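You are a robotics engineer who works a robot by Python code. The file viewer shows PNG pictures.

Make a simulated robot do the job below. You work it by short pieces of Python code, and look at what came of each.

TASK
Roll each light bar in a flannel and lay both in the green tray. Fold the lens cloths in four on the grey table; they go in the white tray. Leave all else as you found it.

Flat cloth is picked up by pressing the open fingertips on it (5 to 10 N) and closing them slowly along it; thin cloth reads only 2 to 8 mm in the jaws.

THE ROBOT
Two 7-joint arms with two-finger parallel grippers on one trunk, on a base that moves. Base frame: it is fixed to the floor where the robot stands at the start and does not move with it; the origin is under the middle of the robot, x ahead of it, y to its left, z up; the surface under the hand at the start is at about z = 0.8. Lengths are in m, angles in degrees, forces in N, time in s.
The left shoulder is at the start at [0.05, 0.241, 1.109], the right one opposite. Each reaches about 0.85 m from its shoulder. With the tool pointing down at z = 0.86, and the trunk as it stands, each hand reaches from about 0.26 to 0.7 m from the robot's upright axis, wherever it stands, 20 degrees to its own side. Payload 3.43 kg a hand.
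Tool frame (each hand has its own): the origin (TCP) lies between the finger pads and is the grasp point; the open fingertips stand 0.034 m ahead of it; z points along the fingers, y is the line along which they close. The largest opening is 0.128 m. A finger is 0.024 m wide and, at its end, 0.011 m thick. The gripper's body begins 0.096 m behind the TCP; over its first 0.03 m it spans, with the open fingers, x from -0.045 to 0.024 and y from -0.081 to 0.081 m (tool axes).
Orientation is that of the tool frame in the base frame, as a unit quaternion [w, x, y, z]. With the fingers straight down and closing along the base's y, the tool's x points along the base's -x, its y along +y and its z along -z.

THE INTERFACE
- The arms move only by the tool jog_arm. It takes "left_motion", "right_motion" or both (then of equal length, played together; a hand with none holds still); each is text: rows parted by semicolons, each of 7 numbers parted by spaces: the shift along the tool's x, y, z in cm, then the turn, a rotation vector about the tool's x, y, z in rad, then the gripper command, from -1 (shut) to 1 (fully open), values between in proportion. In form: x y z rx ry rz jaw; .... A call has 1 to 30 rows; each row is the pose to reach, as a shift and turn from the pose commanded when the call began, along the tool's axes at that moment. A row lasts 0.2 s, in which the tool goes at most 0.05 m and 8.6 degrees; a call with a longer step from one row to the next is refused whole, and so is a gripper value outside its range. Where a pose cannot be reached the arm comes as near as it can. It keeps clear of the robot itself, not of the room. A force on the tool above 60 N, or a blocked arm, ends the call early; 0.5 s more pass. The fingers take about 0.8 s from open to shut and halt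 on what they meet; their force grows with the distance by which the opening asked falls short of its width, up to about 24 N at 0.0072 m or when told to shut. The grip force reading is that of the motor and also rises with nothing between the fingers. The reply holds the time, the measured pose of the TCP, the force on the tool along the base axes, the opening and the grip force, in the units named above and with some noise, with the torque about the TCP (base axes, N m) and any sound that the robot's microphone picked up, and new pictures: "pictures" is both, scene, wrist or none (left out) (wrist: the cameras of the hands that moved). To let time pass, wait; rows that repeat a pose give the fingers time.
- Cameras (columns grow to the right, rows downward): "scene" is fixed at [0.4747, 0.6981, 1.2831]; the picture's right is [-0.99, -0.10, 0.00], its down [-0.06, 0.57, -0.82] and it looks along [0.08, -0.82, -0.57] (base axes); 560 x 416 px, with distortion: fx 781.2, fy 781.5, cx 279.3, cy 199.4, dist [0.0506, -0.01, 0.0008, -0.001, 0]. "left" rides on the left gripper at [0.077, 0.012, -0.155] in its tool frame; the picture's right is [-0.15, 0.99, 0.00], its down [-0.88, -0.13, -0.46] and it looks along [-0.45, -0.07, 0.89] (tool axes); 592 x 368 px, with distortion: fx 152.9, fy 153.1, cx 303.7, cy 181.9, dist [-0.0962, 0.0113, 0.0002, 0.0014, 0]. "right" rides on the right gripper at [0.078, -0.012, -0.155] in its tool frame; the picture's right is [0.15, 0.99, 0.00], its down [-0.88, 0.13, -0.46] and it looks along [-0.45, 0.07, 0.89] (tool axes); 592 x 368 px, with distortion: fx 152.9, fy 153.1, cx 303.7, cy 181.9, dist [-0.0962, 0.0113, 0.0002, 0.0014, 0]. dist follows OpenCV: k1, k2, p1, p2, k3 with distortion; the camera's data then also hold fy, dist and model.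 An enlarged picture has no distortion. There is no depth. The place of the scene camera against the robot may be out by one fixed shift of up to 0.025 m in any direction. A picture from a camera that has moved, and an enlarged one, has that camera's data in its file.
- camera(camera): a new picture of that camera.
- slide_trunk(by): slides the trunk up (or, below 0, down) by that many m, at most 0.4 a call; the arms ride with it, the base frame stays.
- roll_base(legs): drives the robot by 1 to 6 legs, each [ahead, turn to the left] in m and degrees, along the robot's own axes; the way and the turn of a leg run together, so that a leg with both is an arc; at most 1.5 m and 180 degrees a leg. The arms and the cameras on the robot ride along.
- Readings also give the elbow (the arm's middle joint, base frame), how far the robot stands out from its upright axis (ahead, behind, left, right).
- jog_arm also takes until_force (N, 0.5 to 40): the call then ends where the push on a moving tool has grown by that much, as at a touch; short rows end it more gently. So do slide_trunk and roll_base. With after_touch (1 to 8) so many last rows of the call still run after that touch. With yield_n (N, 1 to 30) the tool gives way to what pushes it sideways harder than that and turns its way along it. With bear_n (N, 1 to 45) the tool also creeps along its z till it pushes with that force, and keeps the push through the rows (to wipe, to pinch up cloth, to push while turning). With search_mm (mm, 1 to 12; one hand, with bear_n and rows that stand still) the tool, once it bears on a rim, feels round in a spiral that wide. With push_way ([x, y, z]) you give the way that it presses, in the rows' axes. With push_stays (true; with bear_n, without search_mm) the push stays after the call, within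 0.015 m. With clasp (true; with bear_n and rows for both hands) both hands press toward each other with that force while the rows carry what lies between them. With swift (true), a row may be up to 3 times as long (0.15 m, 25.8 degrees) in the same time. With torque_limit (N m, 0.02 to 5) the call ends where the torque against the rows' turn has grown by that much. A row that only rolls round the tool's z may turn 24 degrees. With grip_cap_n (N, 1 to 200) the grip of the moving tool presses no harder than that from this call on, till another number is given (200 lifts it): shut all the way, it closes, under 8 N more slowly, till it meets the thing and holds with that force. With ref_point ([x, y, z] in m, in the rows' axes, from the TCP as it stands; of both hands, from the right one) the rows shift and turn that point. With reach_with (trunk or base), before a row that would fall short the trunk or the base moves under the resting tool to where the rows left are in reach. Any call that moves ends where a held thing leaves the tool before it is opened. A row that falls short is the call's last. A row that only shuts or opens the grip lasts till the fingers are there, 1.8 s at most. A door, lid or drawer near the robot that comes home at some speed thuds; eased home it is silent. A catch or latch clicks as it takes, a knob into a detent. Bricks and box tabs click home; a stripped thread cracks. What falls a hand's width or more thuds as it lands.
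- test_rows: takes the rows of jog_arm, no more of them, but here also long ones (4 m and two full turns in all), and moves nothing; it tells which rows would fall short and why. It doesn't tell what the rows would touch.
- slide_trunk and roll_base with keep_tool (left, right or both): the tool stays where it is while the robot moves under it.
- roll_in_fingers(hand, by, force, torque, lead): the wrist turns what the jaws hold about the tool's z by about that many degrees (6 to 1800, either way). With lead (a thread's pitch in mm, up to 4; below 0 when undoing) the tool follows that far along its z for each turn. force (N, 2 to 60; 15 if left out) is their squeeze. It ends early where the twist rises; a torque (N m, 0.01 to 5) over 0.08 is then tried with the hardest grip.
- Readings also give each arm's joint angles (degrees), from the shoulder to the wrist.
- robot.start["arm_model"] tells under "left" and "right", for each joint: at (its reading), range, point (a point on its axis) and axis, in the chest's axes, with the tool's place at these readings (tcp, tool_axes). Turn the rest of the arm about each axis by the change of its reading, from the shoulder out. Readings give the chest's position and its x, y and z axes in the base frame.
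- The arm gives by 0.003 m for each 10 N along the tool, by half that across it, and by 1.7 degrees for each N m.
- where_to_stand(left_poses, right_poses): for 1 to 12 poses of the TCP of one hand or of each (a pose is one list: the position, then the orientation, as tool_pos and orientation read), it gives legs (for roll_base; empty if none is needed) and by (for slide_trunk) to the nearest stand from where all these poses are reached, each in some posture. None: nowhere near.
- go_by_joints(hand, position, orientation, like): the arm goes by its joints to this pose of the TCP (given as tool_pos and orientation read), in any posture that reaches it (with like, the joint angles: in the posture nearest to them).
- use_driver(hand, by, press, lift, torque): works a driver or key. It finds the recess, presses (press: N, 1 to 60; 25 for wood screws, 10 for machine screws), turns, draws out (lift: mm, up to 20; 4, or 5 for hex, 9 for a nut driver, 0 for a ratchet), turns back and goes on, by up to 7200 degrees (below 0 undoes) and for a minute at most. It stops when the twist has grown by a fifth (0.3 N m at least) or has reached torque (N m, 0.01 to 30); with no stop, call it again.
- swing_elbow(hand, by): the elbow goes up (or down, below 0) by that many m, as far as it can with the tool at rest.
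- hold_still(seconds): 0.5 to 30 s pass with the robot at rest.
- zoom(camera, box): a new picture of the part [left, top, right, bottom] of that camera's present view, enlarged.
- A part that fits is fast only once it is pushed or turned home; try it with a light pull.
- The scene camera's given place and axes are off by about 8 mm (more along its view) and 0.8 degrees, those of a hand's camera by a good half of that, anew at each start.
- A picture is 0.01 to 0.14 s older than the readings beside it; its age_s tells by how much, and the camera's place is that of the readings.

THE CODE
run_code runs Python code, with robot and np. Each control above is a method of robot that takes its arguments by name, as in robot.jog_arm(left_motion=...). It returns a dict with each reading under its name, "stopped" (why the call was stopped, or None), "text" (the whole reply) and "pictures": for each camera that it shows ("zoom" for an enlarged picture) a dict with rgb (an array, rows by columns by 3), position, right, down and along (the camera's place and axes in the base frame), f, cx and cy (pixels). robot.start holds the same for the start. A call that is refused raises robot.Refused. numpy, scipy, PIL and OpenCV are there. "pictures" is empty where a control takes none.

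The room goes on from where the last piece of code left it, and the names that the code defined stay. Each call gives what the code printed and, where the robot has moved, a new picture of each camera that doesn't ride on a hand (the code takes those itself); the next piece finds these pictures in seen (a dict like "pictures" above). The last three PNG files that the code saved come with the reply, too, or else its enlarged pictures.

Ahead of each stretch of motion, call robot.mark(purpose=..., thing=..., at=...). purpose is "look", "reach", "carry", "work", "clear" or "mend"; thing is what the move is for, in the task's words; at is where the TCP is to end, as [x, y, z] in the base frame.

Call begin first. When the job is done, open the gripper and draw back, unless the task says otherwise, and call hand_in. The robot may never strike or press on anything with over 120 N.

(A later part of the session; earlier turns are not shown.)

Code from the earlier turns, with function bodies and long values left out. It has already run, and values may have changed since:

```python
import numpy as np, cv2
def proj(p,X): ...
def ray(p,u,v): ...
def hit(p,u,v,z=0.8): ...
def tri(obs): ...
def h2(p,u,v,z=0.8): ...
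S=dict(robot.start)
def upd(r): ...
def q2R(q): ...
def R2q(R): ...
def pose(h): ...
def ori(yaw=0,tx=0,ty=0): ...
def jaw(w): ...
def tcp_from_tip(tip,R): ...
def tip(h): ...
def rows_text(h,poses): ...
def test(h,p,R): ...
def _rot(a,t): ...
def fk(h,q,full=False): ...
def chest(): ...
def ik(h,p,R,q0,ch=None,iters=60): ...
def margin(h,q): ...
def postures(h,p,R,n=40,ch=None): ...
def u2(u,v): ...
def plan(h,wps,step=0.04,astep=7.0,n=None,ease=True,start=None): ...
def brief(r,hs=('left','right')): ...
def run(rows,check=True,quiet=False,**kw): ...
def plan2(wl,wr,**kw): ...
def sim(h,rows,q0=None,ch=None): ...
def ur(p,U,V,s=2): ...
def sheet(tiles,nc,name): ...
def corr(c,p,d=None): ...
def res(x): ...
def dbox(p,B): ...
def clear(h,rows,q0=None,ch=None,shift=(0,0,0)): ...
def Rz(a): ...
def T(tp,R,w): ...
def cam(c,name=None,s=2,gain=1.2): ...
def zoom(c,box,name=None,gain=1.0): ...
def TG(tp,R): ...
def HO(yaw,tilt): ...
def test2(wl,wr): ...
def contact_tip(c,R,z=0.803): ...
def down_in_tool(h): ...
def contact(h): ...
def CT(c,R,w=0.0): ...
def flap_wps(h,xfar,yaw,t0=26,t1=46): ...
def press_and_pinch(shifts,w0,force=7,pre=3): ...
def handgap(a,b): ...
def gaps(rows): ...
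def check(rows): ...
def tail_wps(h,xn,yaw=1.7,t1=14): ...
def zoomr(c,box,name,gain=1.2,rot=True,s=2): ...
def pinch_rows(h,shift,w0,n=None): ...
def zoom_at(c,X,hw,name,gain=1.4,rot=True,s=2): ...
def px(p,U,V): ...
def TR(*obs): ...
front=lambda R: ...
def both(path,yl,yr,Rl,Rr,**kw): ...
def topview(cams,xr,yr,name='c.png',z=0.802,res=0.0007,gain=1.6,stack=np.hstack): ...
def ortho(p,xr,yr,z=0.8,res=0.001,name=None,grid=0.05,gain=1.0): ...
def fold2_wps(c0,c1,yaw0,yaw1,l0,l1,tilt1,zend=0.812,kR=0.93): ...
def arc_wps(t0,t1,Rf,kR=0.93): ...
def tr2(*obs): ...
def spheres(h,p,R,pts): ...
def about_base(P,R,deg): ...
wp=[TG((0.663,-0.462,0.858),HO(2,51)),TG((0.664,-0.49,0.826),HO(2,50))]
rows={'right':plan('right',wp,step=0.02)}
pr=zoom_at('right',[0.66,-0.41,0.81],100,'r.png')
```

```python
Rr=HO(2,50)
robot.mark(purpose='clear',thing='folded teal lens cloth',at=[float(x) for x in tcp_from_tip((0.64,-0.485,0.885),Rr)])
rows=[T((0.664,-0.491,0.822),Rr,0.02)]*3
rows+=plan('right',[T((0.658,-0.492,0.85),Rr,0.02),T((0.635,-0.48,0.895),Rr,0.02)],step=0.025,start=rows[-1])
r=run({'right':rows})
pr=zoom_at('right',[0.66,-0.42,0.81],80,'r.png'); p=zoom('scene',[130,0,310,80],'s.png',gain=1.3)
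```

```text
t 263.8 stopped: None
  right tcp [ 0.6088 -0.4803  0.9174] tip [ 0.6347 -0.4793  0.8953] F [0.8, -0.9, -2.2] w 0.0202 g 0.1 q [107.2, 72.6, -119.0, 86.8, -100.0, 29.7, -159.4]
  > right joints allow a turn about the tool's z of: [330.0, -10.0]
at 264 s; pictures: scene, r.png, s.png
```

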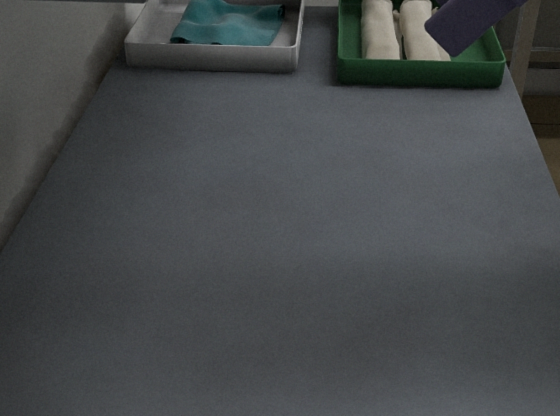

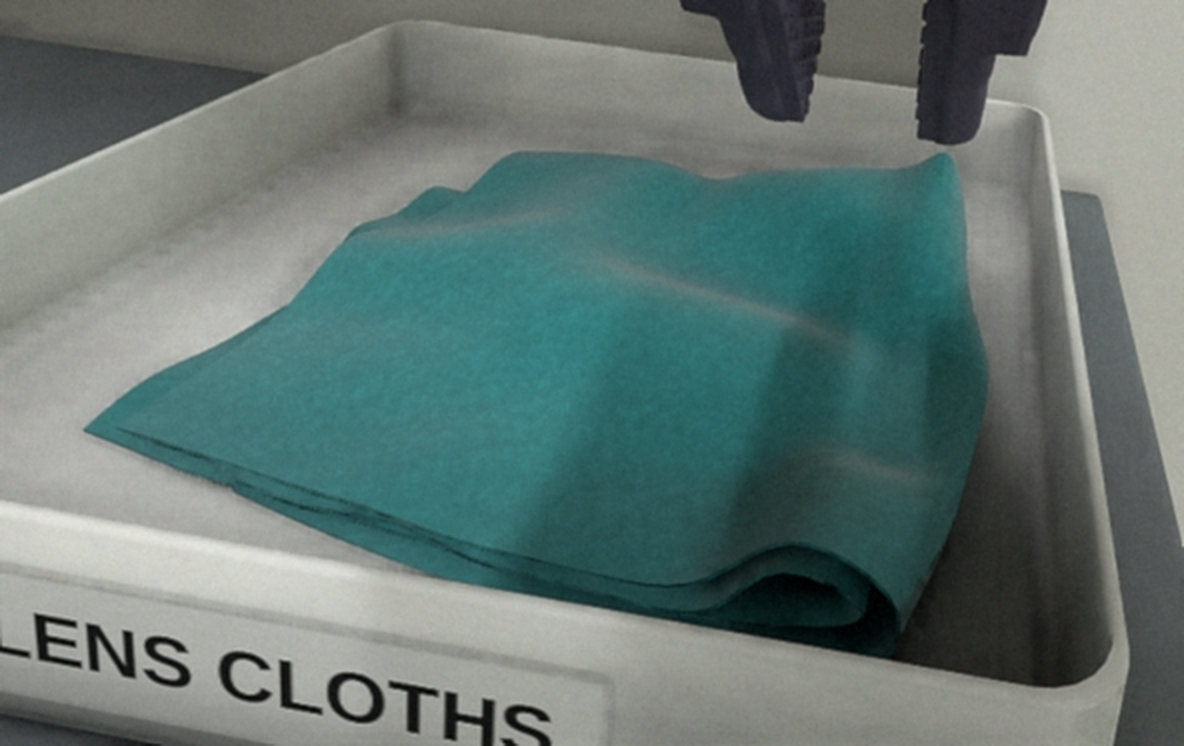

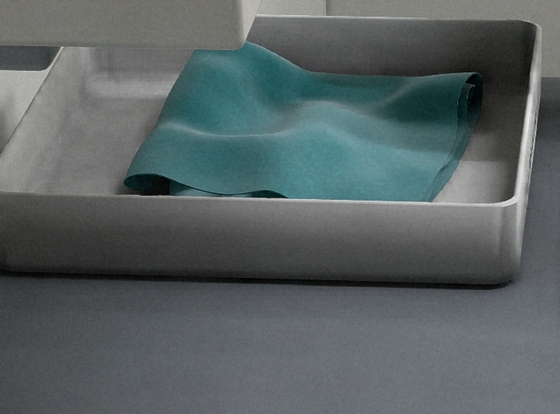

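```python
for nm,U,V,z in [('top corner',85,431,0.809),('2nd',118,428,0.808),('bottom',235,488,0.805),('far L',515,153,0.815),('far L2',432,187,0.812),('far R',945,154,0.825),('near R',905,628,0.815)]:
    print(nm,hit(pr,*px(pr,U,V),z).round(3))
p2=zoom_at('right',[0.59,-0.36,0.807],25,'r.png')
```

```text
top corner [ 0.6   -0.335  0.809]
2nd [ 0.603 -0.339  0.808]
bottom [ 0.598 -0.369  0.805]
far L [ 0.739 -0.353  0.815]
far L2 [ 0.713 -0.34   0.812]
far R [ 0.771 -0.49   0.825]
near R [ 0.588 -0.499  0.815]
at 264 s; pictures: r.png
```

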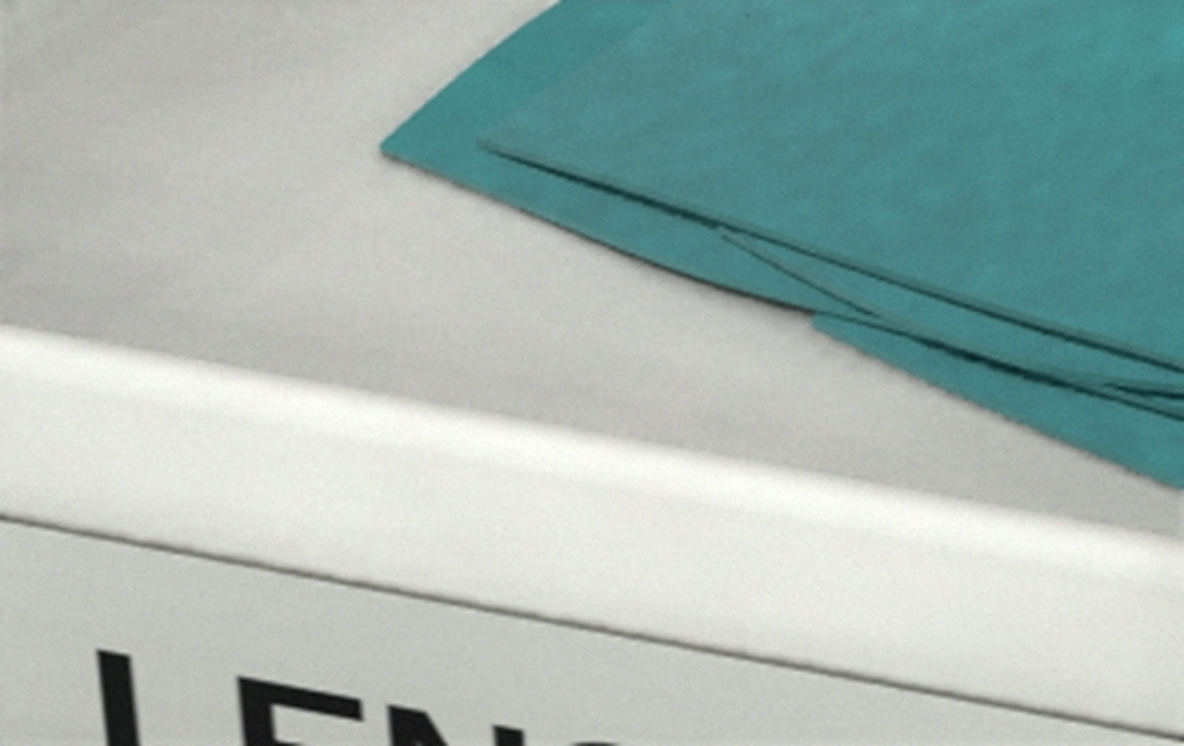

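```python
wp=[T((0.55,-0.44,0.935),HO(0,50),0.024),T((0.47,-0.36,1.04),HO(0,48),0.03),T((0.475,-0.25,1.18),HO(5,46),0.032),T((0.54,-0.14,1.235),HO(10,44),0.032)]
rows={'right':plan('right',wp)}
check(rows)
robot.mark(purpose='reach',thing='orange lens cloth',at=[float(x) for x in tcp_from_tip((0.57,0.0,1.15),HO(15,45))])
r=run(rows)
pr1=cam('right','r.png'); pz1=zoom_at('right',[0.65,-0.04,1.15],60,'z.png'); pl=zoom_at('left',[0.65,-0.04,1.15],45,'l.png')
```

```text
right rows 18 ik True shelf clearance 0.075 at row 0 min margin 13 q end [ 136.   35.  -92.   89.  -84.   84. -134.] elbow [ 0.214 -0.403  1.298]
hand gap 0.322 at row 17
t 267.9 stopped: None
  right tcp [ 0.5163 -0.144   1.259 ] tip [ 0.5397 -0.14    1.2346] F [-1.4, -1.9, 0.2] w 0.0301 g 0.2 q [136.9, 35.4, -93.2, 89.7, -83.6, 83.2, -132.9]
  > right joints allow a turn about the tool's z of: [310.0, -30.0]
at 268 s; pictures: scene, r.png, z.png, l.png
```

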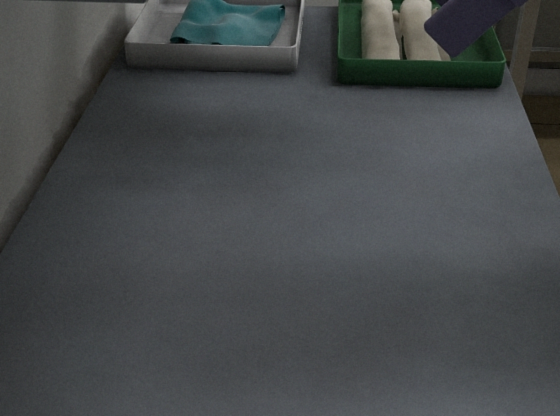

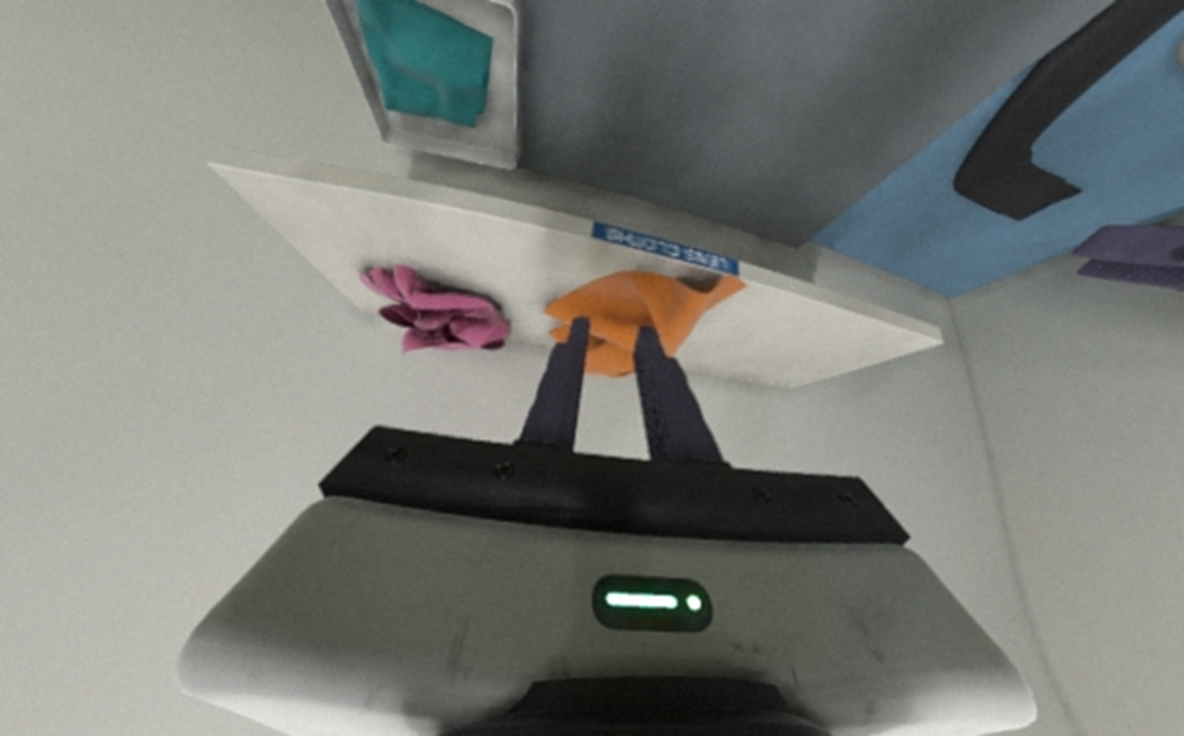

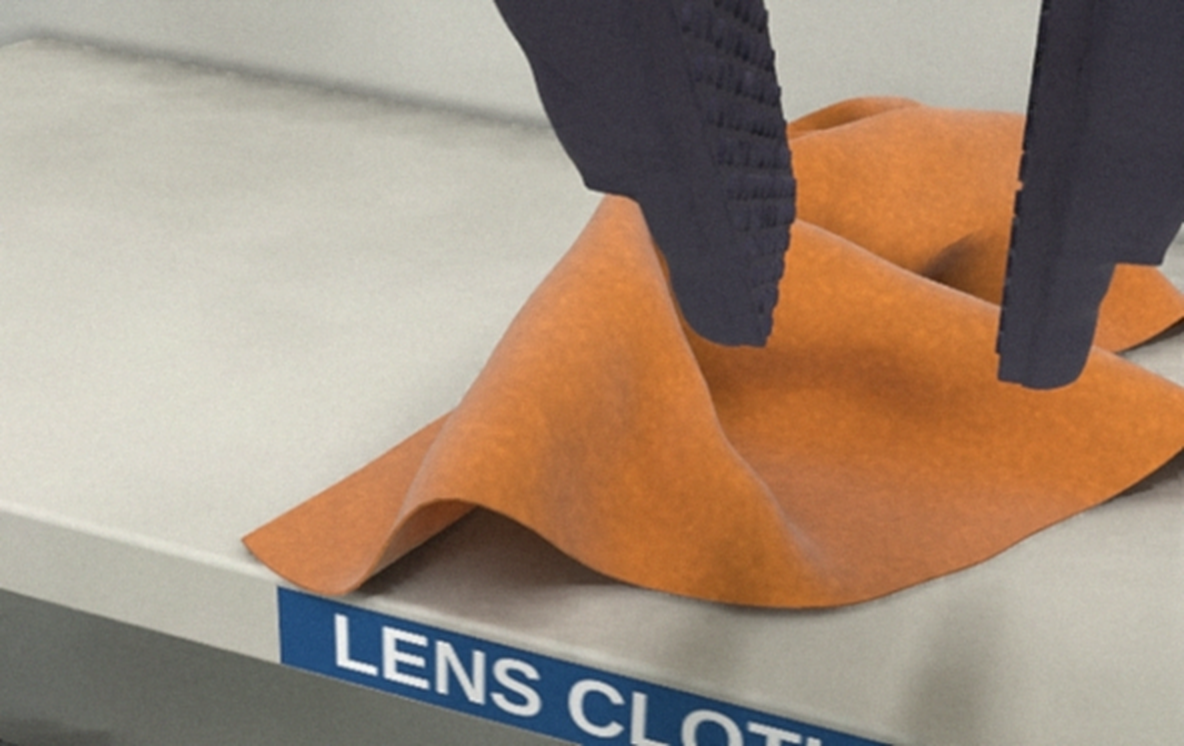

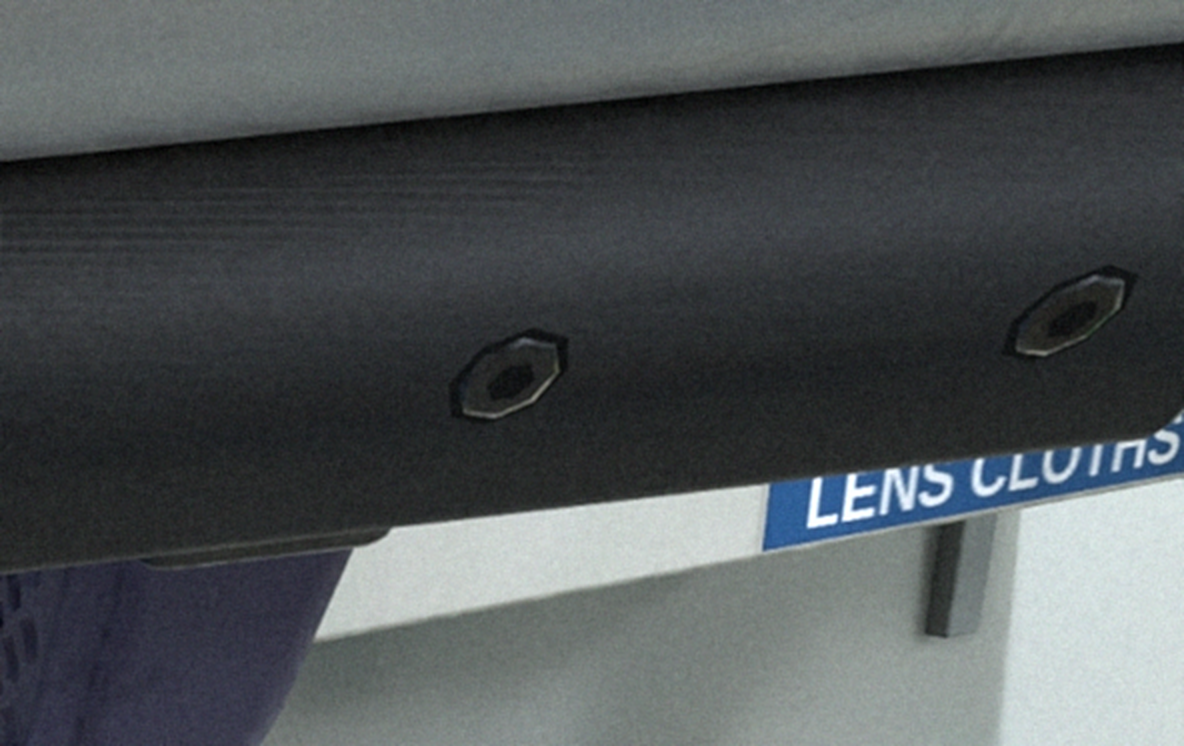

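```python
pz2=zoom_at('right',[0.67,-0.13,1.15],40,'z2.png')
pz3=zoom_at('right',[0.70,-0.29,1.15],50,'z3.png')
print(hit(pz1,*px(pz1,243,540),1.143),hit(pz1,*px(pz1,335,593),1.141),hit(pz1,*px(pz1,800,606),1.141),hit(pz1,*px(pz1,1150,475),1.142))
```

```text
[ 0.5608 -0.009   1.143 ] [ 0.5562 -0.0329  1.141 ] [ 0.5878 -0.1139  1.141 ] [ 0.6668 -0.1725  1.142 ]
at 268 s; pictures: z2.png, z3.png
```

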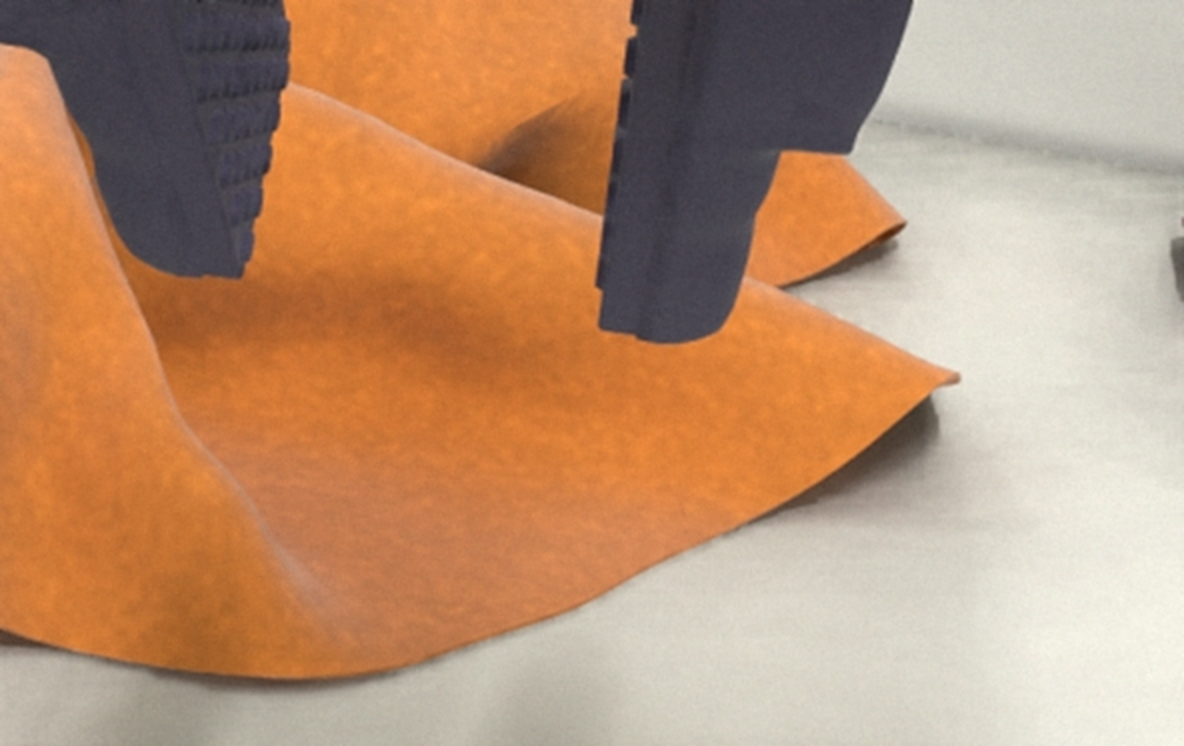

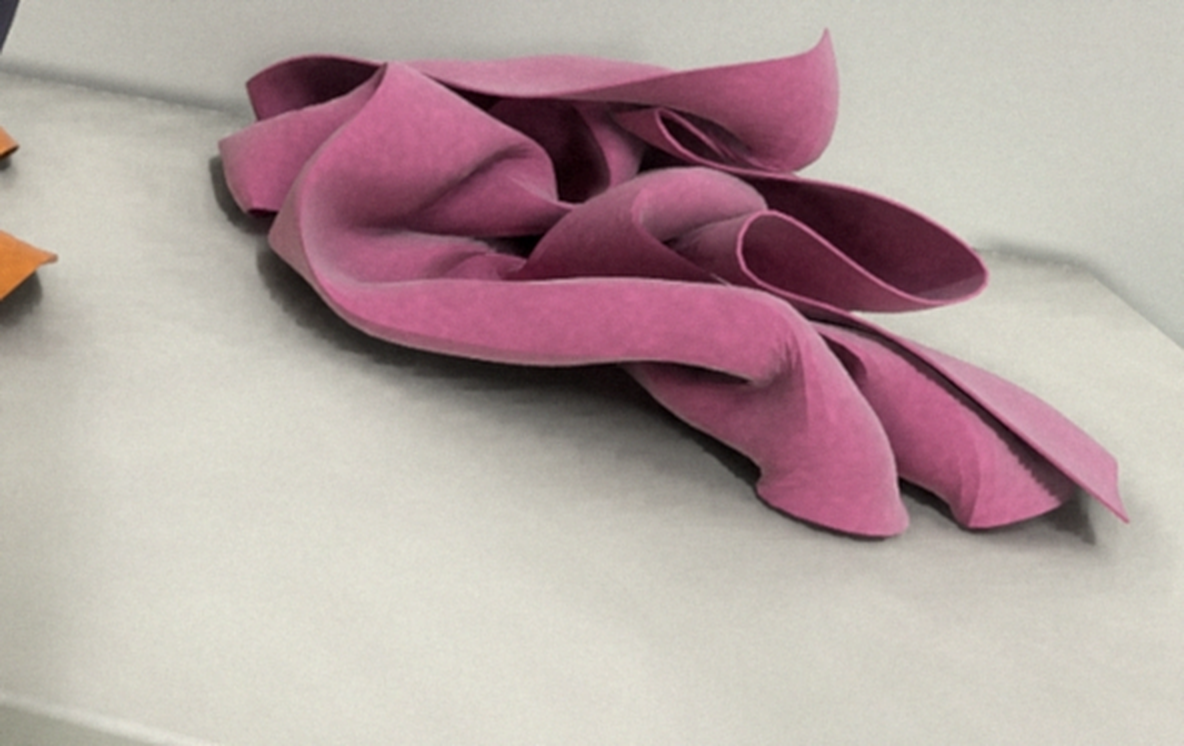

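```python
print(hit(pz1,*px(pz1,450,412),1.142),hit(pz1,*px(pz1,350,472),1.142))
RO=HO(10,45)
tp=contact_tip((0.562,-0.022),RO,1.168)
wp=[T((0.555,-0.07,1.215),HO(10,45),0.03),T(tp,RO,0.03)]
rows={'right':plan('right',wp,step=0.03)}
check(rows)
r=run(rows)
pz4=zoom_at('right',[0.575,-0.02,1.145],45,'z.png')
```

```text
[ 0.6217 -0.0152  1.142 ] [ 0.5909 -0.011   1.142 ]
right rows 7 ik True shelf clearance 0.132 at row 6 min margin 32 q end [ 131.   19.  -97.   85.  -90.   76. -120.] elbow [ 0.258 -0.32   1.303]
hand gap 0.207 at row 6
t 269.6 stopped: None
  right tcp [ 0.5471 -0.0254  1.2005] tip [ 0.5707 -0.0213  1.1764] F [-1.9, -0.9, 0.8] w 0.0301 g 0.0 q [131.0, 18.5, -96.6, 85.0, -89.8, 75.9, -120.7]
  > right joints allow a turn about the tool's z of: [290.0, -50.0]
at 270 s; pictures: scene, z.png
```

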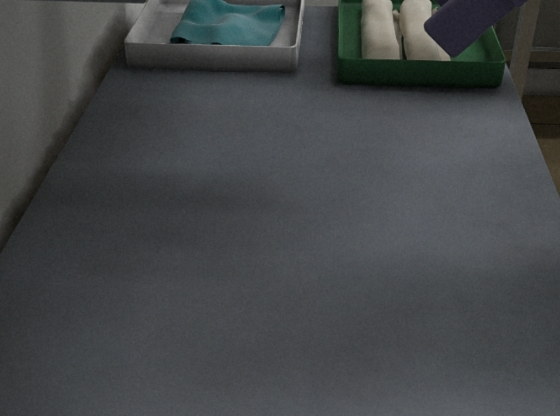

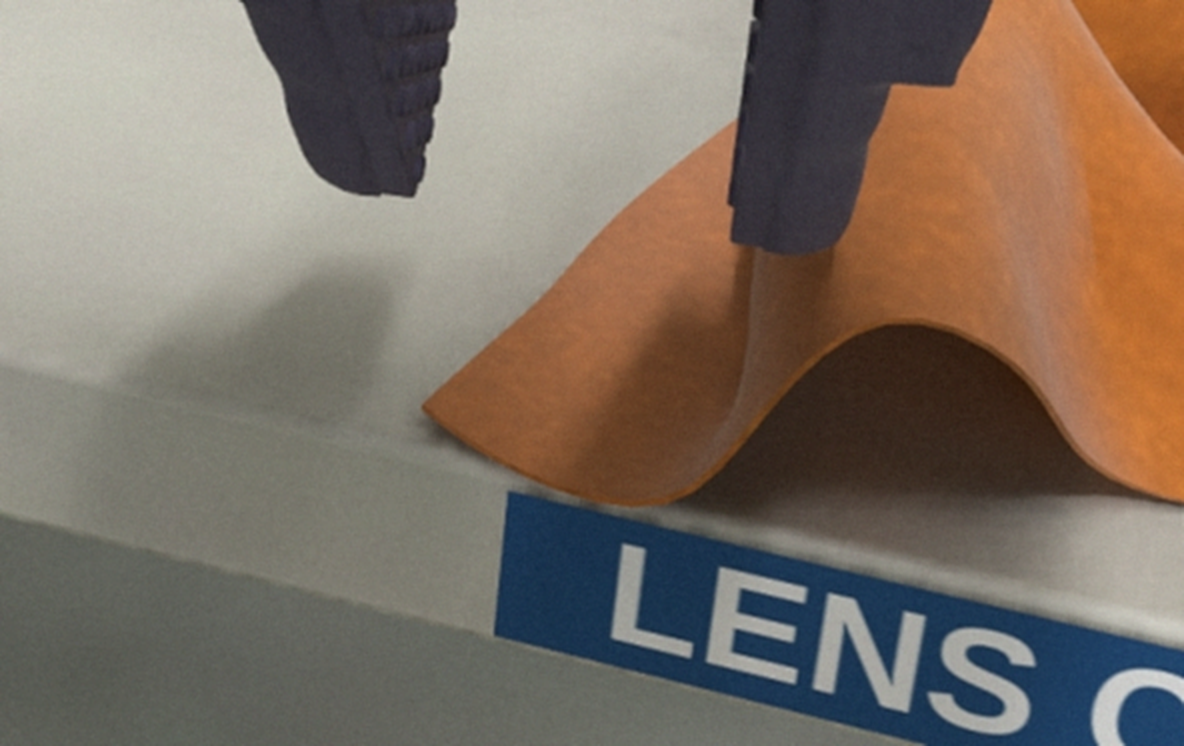

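```python
print(TR((pz1,243,540),(pz4,423,407)))
print(TR((pz1,278,587),(pz4,509,491)))
for U,V in [(423,407),(640,505),(540,298),(620,213)]: print(hit(pz4,*px(pz4,U,V),1.142))
print(hit(pz4,*px(pz4,415,196),1.168),hit(pz4,*px(pz4,733,241),1.168),contact('right'))
```

```text
(array([ 0.5642, -0.0061,  1.1404]), np.float64(1.3))
(array([ 0.5591, -0.018 ,  1.1364]), np.float64(1.7))
[ 0.5622 -0.0067  1.142 ]
[ 0.5549 -0.0327  1.142 ]
[ 0.5903 -0.0105  1.142 ]
[ 0.6168 -0.0128  1.142 ]
[ 0.5584 -0.0053  1.168 ] [ 0.5641 -0.0368  1.168 ] [ 0.5623 -0.0228  1.1679]
at 270 s; pictures: none, as the robot has not moved
```

```python
RO=HO(4,45)
tp=contact_tip((0.572,-0.0195),RO,1.1435)
robot.mark(purpose='reach',thing='orange lens cloth',at=[float(x) for x in tcp_from_tip(tp,RO)])
r=run({'right':plan('right',[T(tp,RO,0.03)],step=0.02)},quiet=True)
pz5=zoom_at('right',[0.575,-0.02,1.145],40,'z0.png')
r=press_and_pinch({'right':[0.0005,-0.008,0]},0.03,force=7,pre=2)
print(contact('right'))
pz6=zoom_at('right',[0.575,-0.02,1.145],40,'z.png')
```

```text
t 272.5 stopped: None
  right tcp [ 0.5554 -0.0269  1.1739] tip [ 0.5796 -0.0249  1.1501] F [-0.5, 2.2, 6.7] w 0.0 g 18.7 q [129.8, 17.0, -99.4, 86.8, -93.8, 75.6, -112.4]
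  > right joints allow a turn about the tool's z of: [280.0, -60.0]
[ 0.5712 -0.0255  1.1415]
at 273 s; pictures: scene, z0.png, z.png
```

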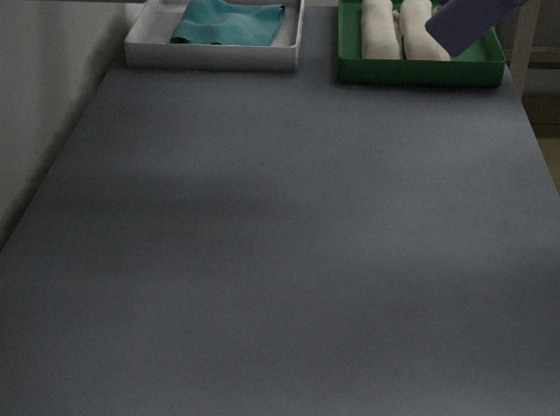

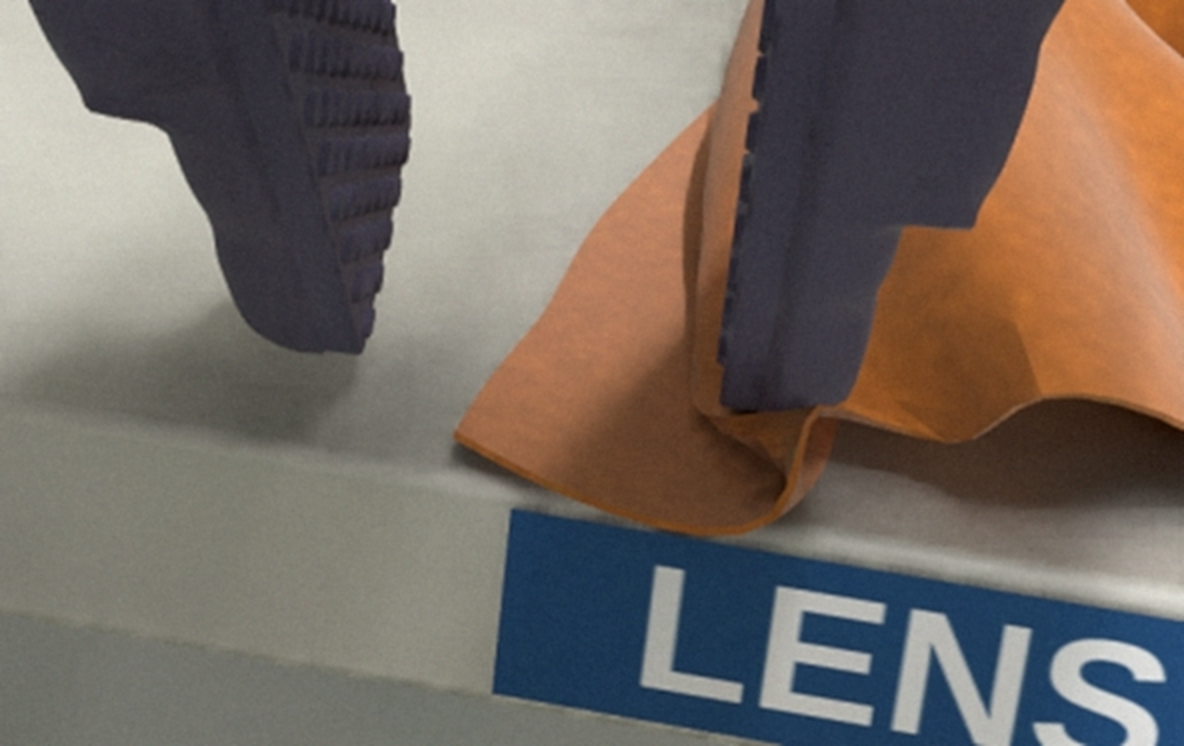

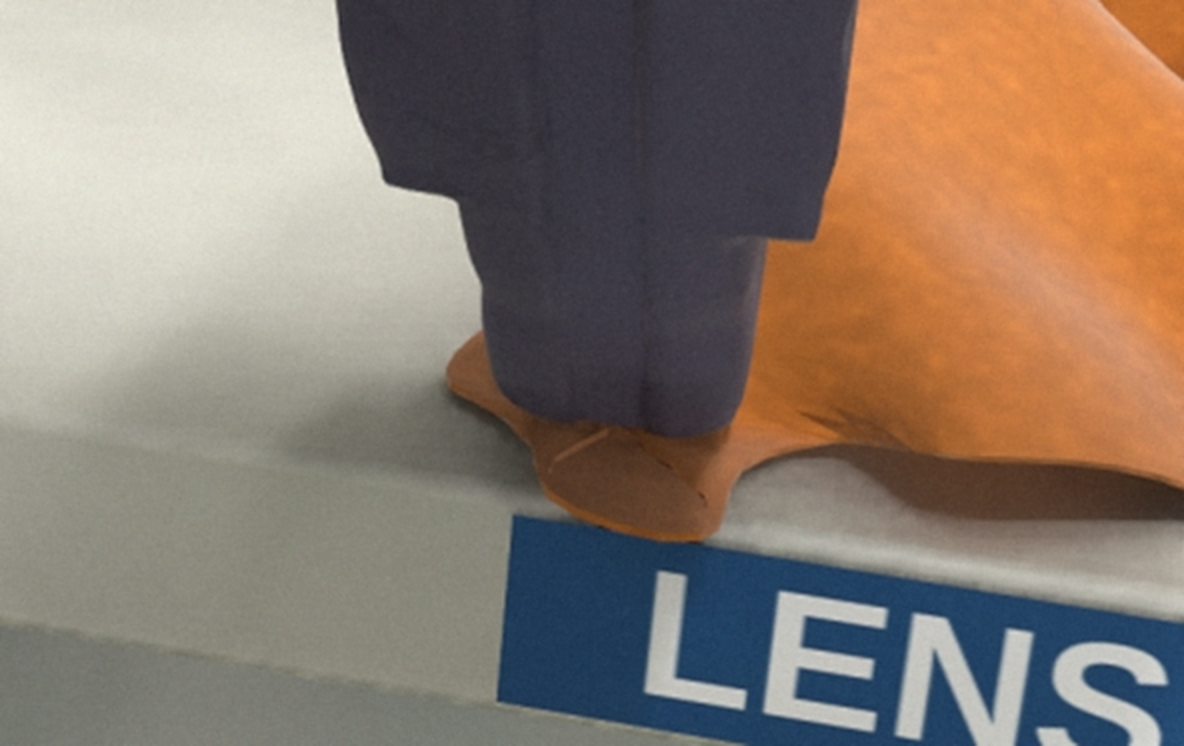

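```python
pz7=zoom_at('right',[0.572,-0.025,1.145],22,'z.png',gain=1.8)
pl=zoom_at('left',[0.572,-0.025,1.145],20,'l.png',gain=1.4)
print({k:S[k] for k in S if 'right' in k and ('open' in k or 'grip' in k or 'force' in k)})
```

```text
{'right_force': [-0.5, 2.2, 6.7], 'right_grasp_force': 18.7, 'right_mean force': [-0.6, 2.22, 6.25]}
at 273 s; pictures: z.png, l.png
```

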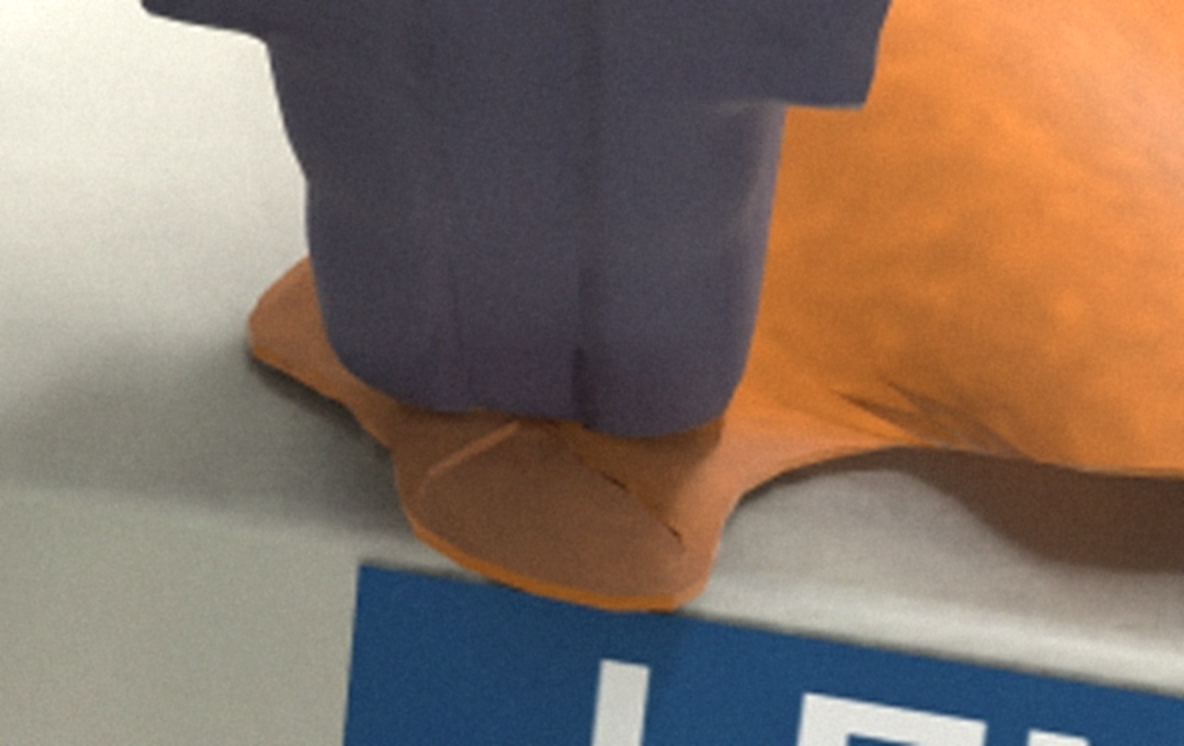

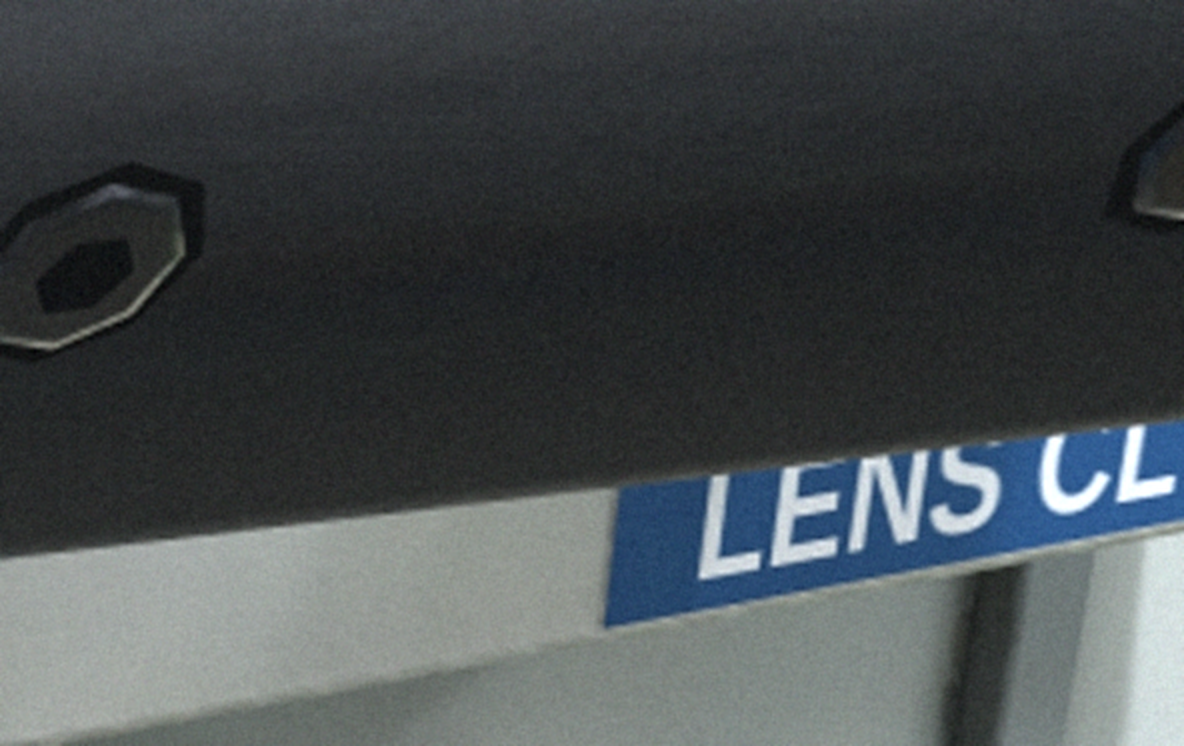

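```python
robot.mark(purpose='carry',thing='orange lens cloth',at=[float(x) for x in tcp_from_tip((0.56,-0.02,1.195),RO)])
r=run({'right':plan('right',[TG((0.575,-0.025,1.17),RO),TG((0.562,-0.02,1.195),RO)],step=0.02)})
pz7=zoom_at('right',[0.572,-0.025,1.17],50,'z.png',gain=1.5)
```

```text
t 273.7 stopped: None
  right tcp [ 0.5378 -0.0229  1.2149] tip [ 0.5616 -0.0213  1.1907] F [-0.4, -0.2, -0.5] w 0.0 g 19.0 q [133.2, 15.1, -96.4, 82.3, -89.3, 80.8, -115.4]
  > right joints allow a turn about the tool's z of: [290.0, -50.0]
at 274 s; pictures: scene, z.png
```

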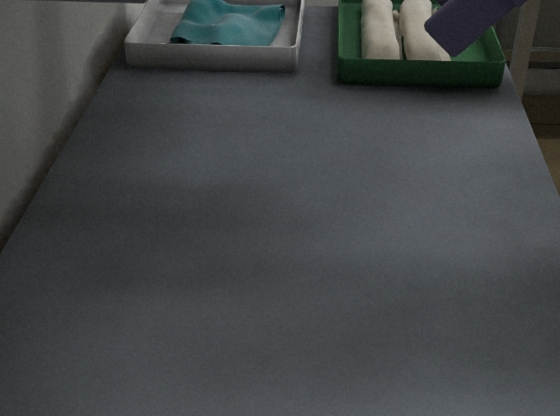

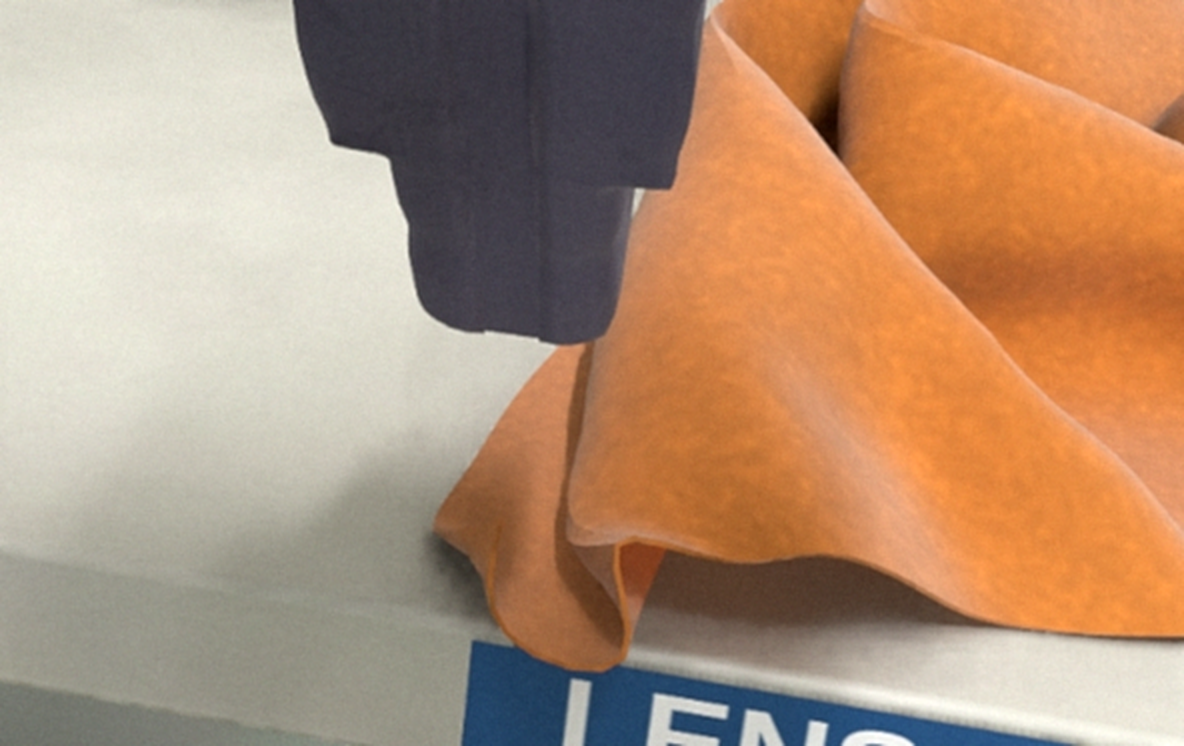

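```python
for nm,U,V,z in [('corner',435,527,1.146),('shadow',432,545,1.140),('valley front',590,670,1.141),('valley left',497,615,1.142),('valley right',628,655,1.142),('nose',570,525,1.15),('top edge',620,543,1.152),('side edge',520,392,1.142),('side edge',480,460,1.144),('fold foot',590,590,1.142)]:
    print(nm,hit(pz7,*px(pz7,U,V),z).round(4))
pz8=zoom_at('right',[0.572,-0.022,1.145],22,'z.png',gain=1.6)
```

```text
corner [ 0.5678 -0.0102  1.146 ]
shadow [ 0.5728 -0.009   1.14  ]
valley front [ 0.5524 -0.033   1.141 ]
valley left [ 0.5579 -0.0206  1.142 ]
valley right [ 0.5552 -0.037   1.142 ]
nose [ 0.5677 -0.0271  1.15  ]
top edge [ 0.5626 -0.0339  1.152 ]
side edge [ 0.6137 -0.0125  1.142 ]
side edge [ 0.589  -0.0115  1.144 ]
fold foot [ 0.5667 -0.0307  1.142 ]
at 274 s; pictures: z.png
```

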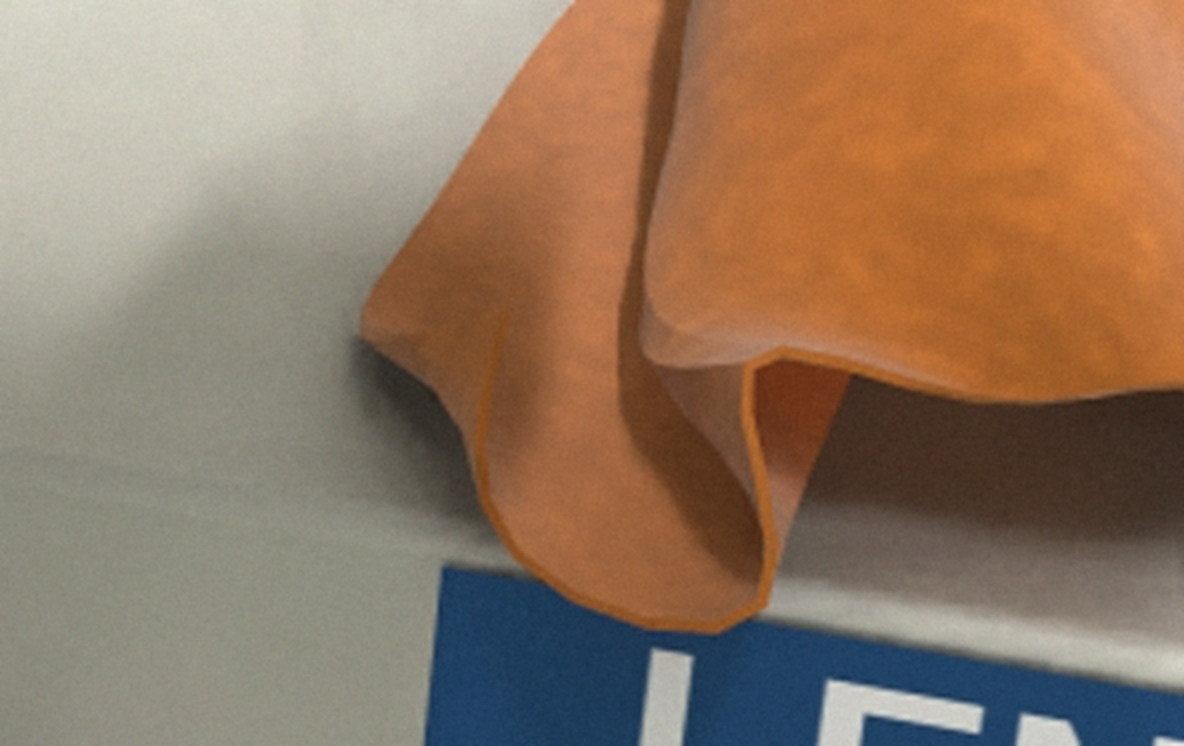

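```python
print(hit(pz8,*px(pz8,503,315),1.154),hit(pz8,*px(pz8,482,490),1.145),hit(pz8,*px(pz8,360,325),1.146))
RO=Rz(4)*ori(0,45,-3)
tp=contact_tip((0.5605,-0.0135),RO,1.144)
robot.mark(purpose='mend',thing='orange lens cloth',at=[float(x) for x in tcp_from_tip(tp,RO)])
p0,R0=pose('right')
rows=plan('right',[T(tp+np.array([-0.003,0,0.026]),RO,0.022),T(tp,RO,0.022)],step=0.011)
rows=[(a,b,jaw(0.022)) for a,b,c in rows]
r=run({'right':rows})
print(contact('right'))
pz8=zoom_at('right',[0.565,-0.018,1.147],26,'z.png',gain=1.6)
```

```text
[ 0.5596 -0.0196  1.154 ] [ 0.5558 -0.02    1.145 ] [ 0.5682 -0.0098  1.146 ]
t 275.2 stopped: None
  right tcp [ 0.546  -0.0126  1.1758] tip [ 0.5702 -0.0123  1.1519] F [-1.2, -1.3, 0.5] w 0.022 g 0.0 q [130.8, 13.0, -99.3, 85.0, -93.5, 79.0, -112.1]
  > right joints allow a turn about the tool's z of: [280.0, -60.0]
[ 0.5618 -0.0134  1.1434]
at 275 s; pictures: scene, z.png
```

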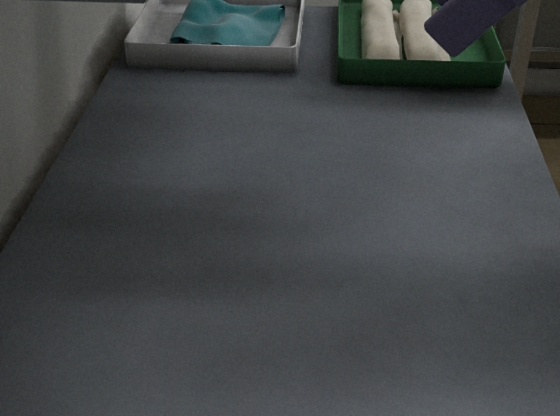

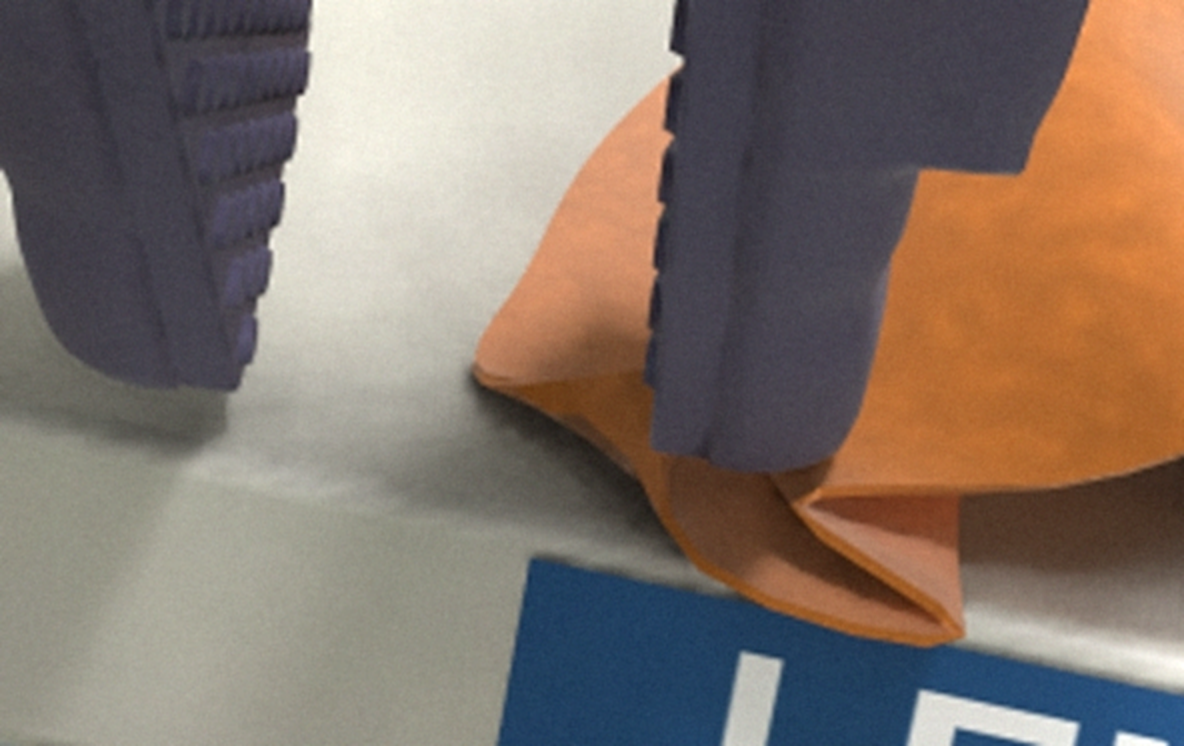

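```python
RO=Rz(4)*ori(0,45,-4)
rows=[T(contact_tip((0.566,-0.0145),RO,1.1475),RO,0.022),T(contact_tip((0.571,-0.017),RO,1.1465),RO,0.022),T(contact_tip((0.572,-0.018),RO,1.1435),RO,0.022)]
r=run({'right':rows},quiet=True)
print(contact('right'))
pz8=zoom_at('right',[0.57,-0.018,1.147],26,'z.png',gain=1.6)
```

```text
[ 0.5721 -0.0178  1.144 ]
at 276 s; pictures: scene, z.png
```

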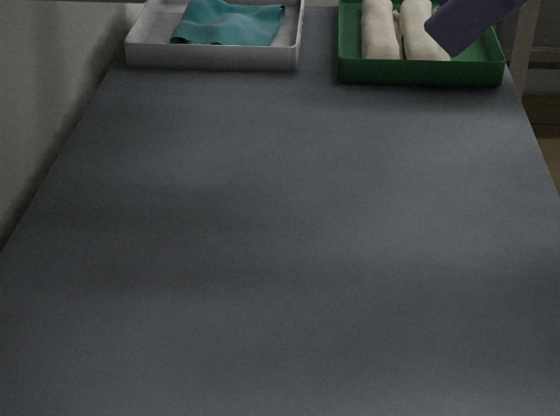

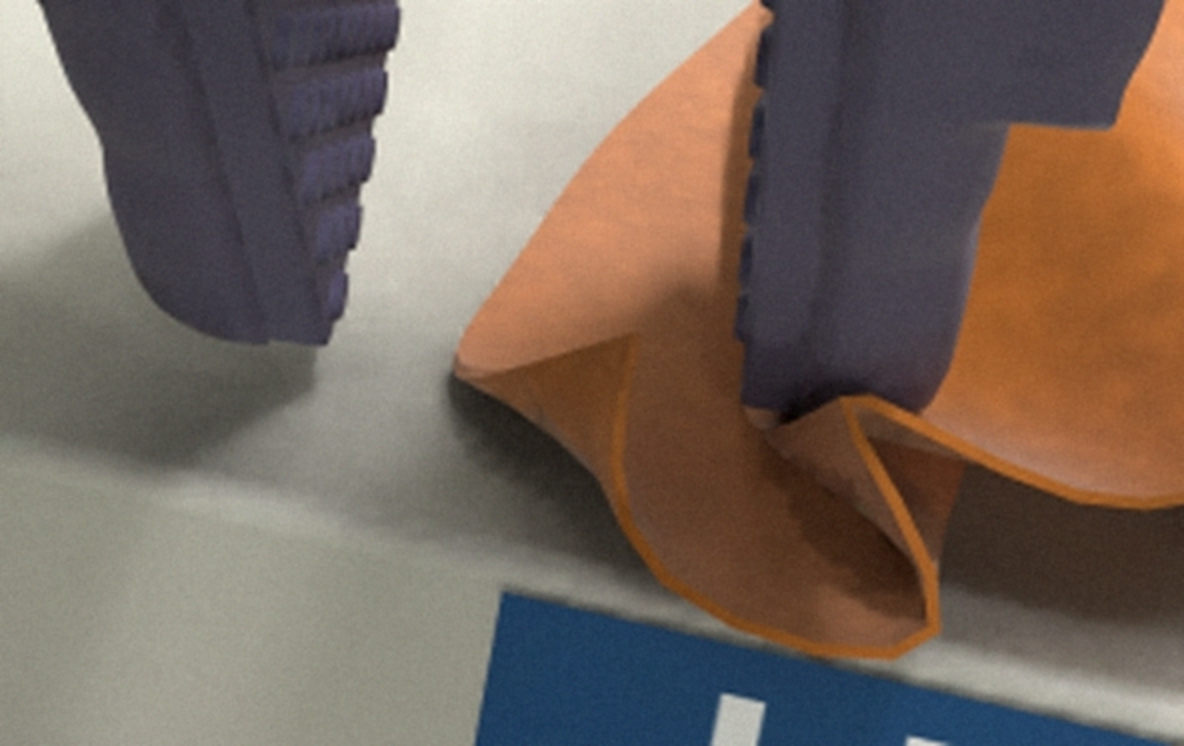

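```python
r=press_and_pinch({'right':[-0.001,-0.008,0]},0.022,force=5,pre=2)
print(contact('right'))
pz8=zoom_at('right',[0.57,-0.024,1.147],26,'z.png',gain=1.6)
```

```text
t 278.1 stopped: None
  right tcp [ 0.5548 -0.0247  1.1738] tip [ 0.579  -0.0245  1.1499] F [0.0, 3.7, 4.5] w 0.0013 g 23.5 q [130.1, 14.5, -99.7, 85.0, -94.2, 78.3, -114.3]
  > right joints allow a turn about the tool's z of: [290.0, -50.0]
[ 0.5706 -0.0257  1.1414]
at 278 s; pictures: scene, z.png
```

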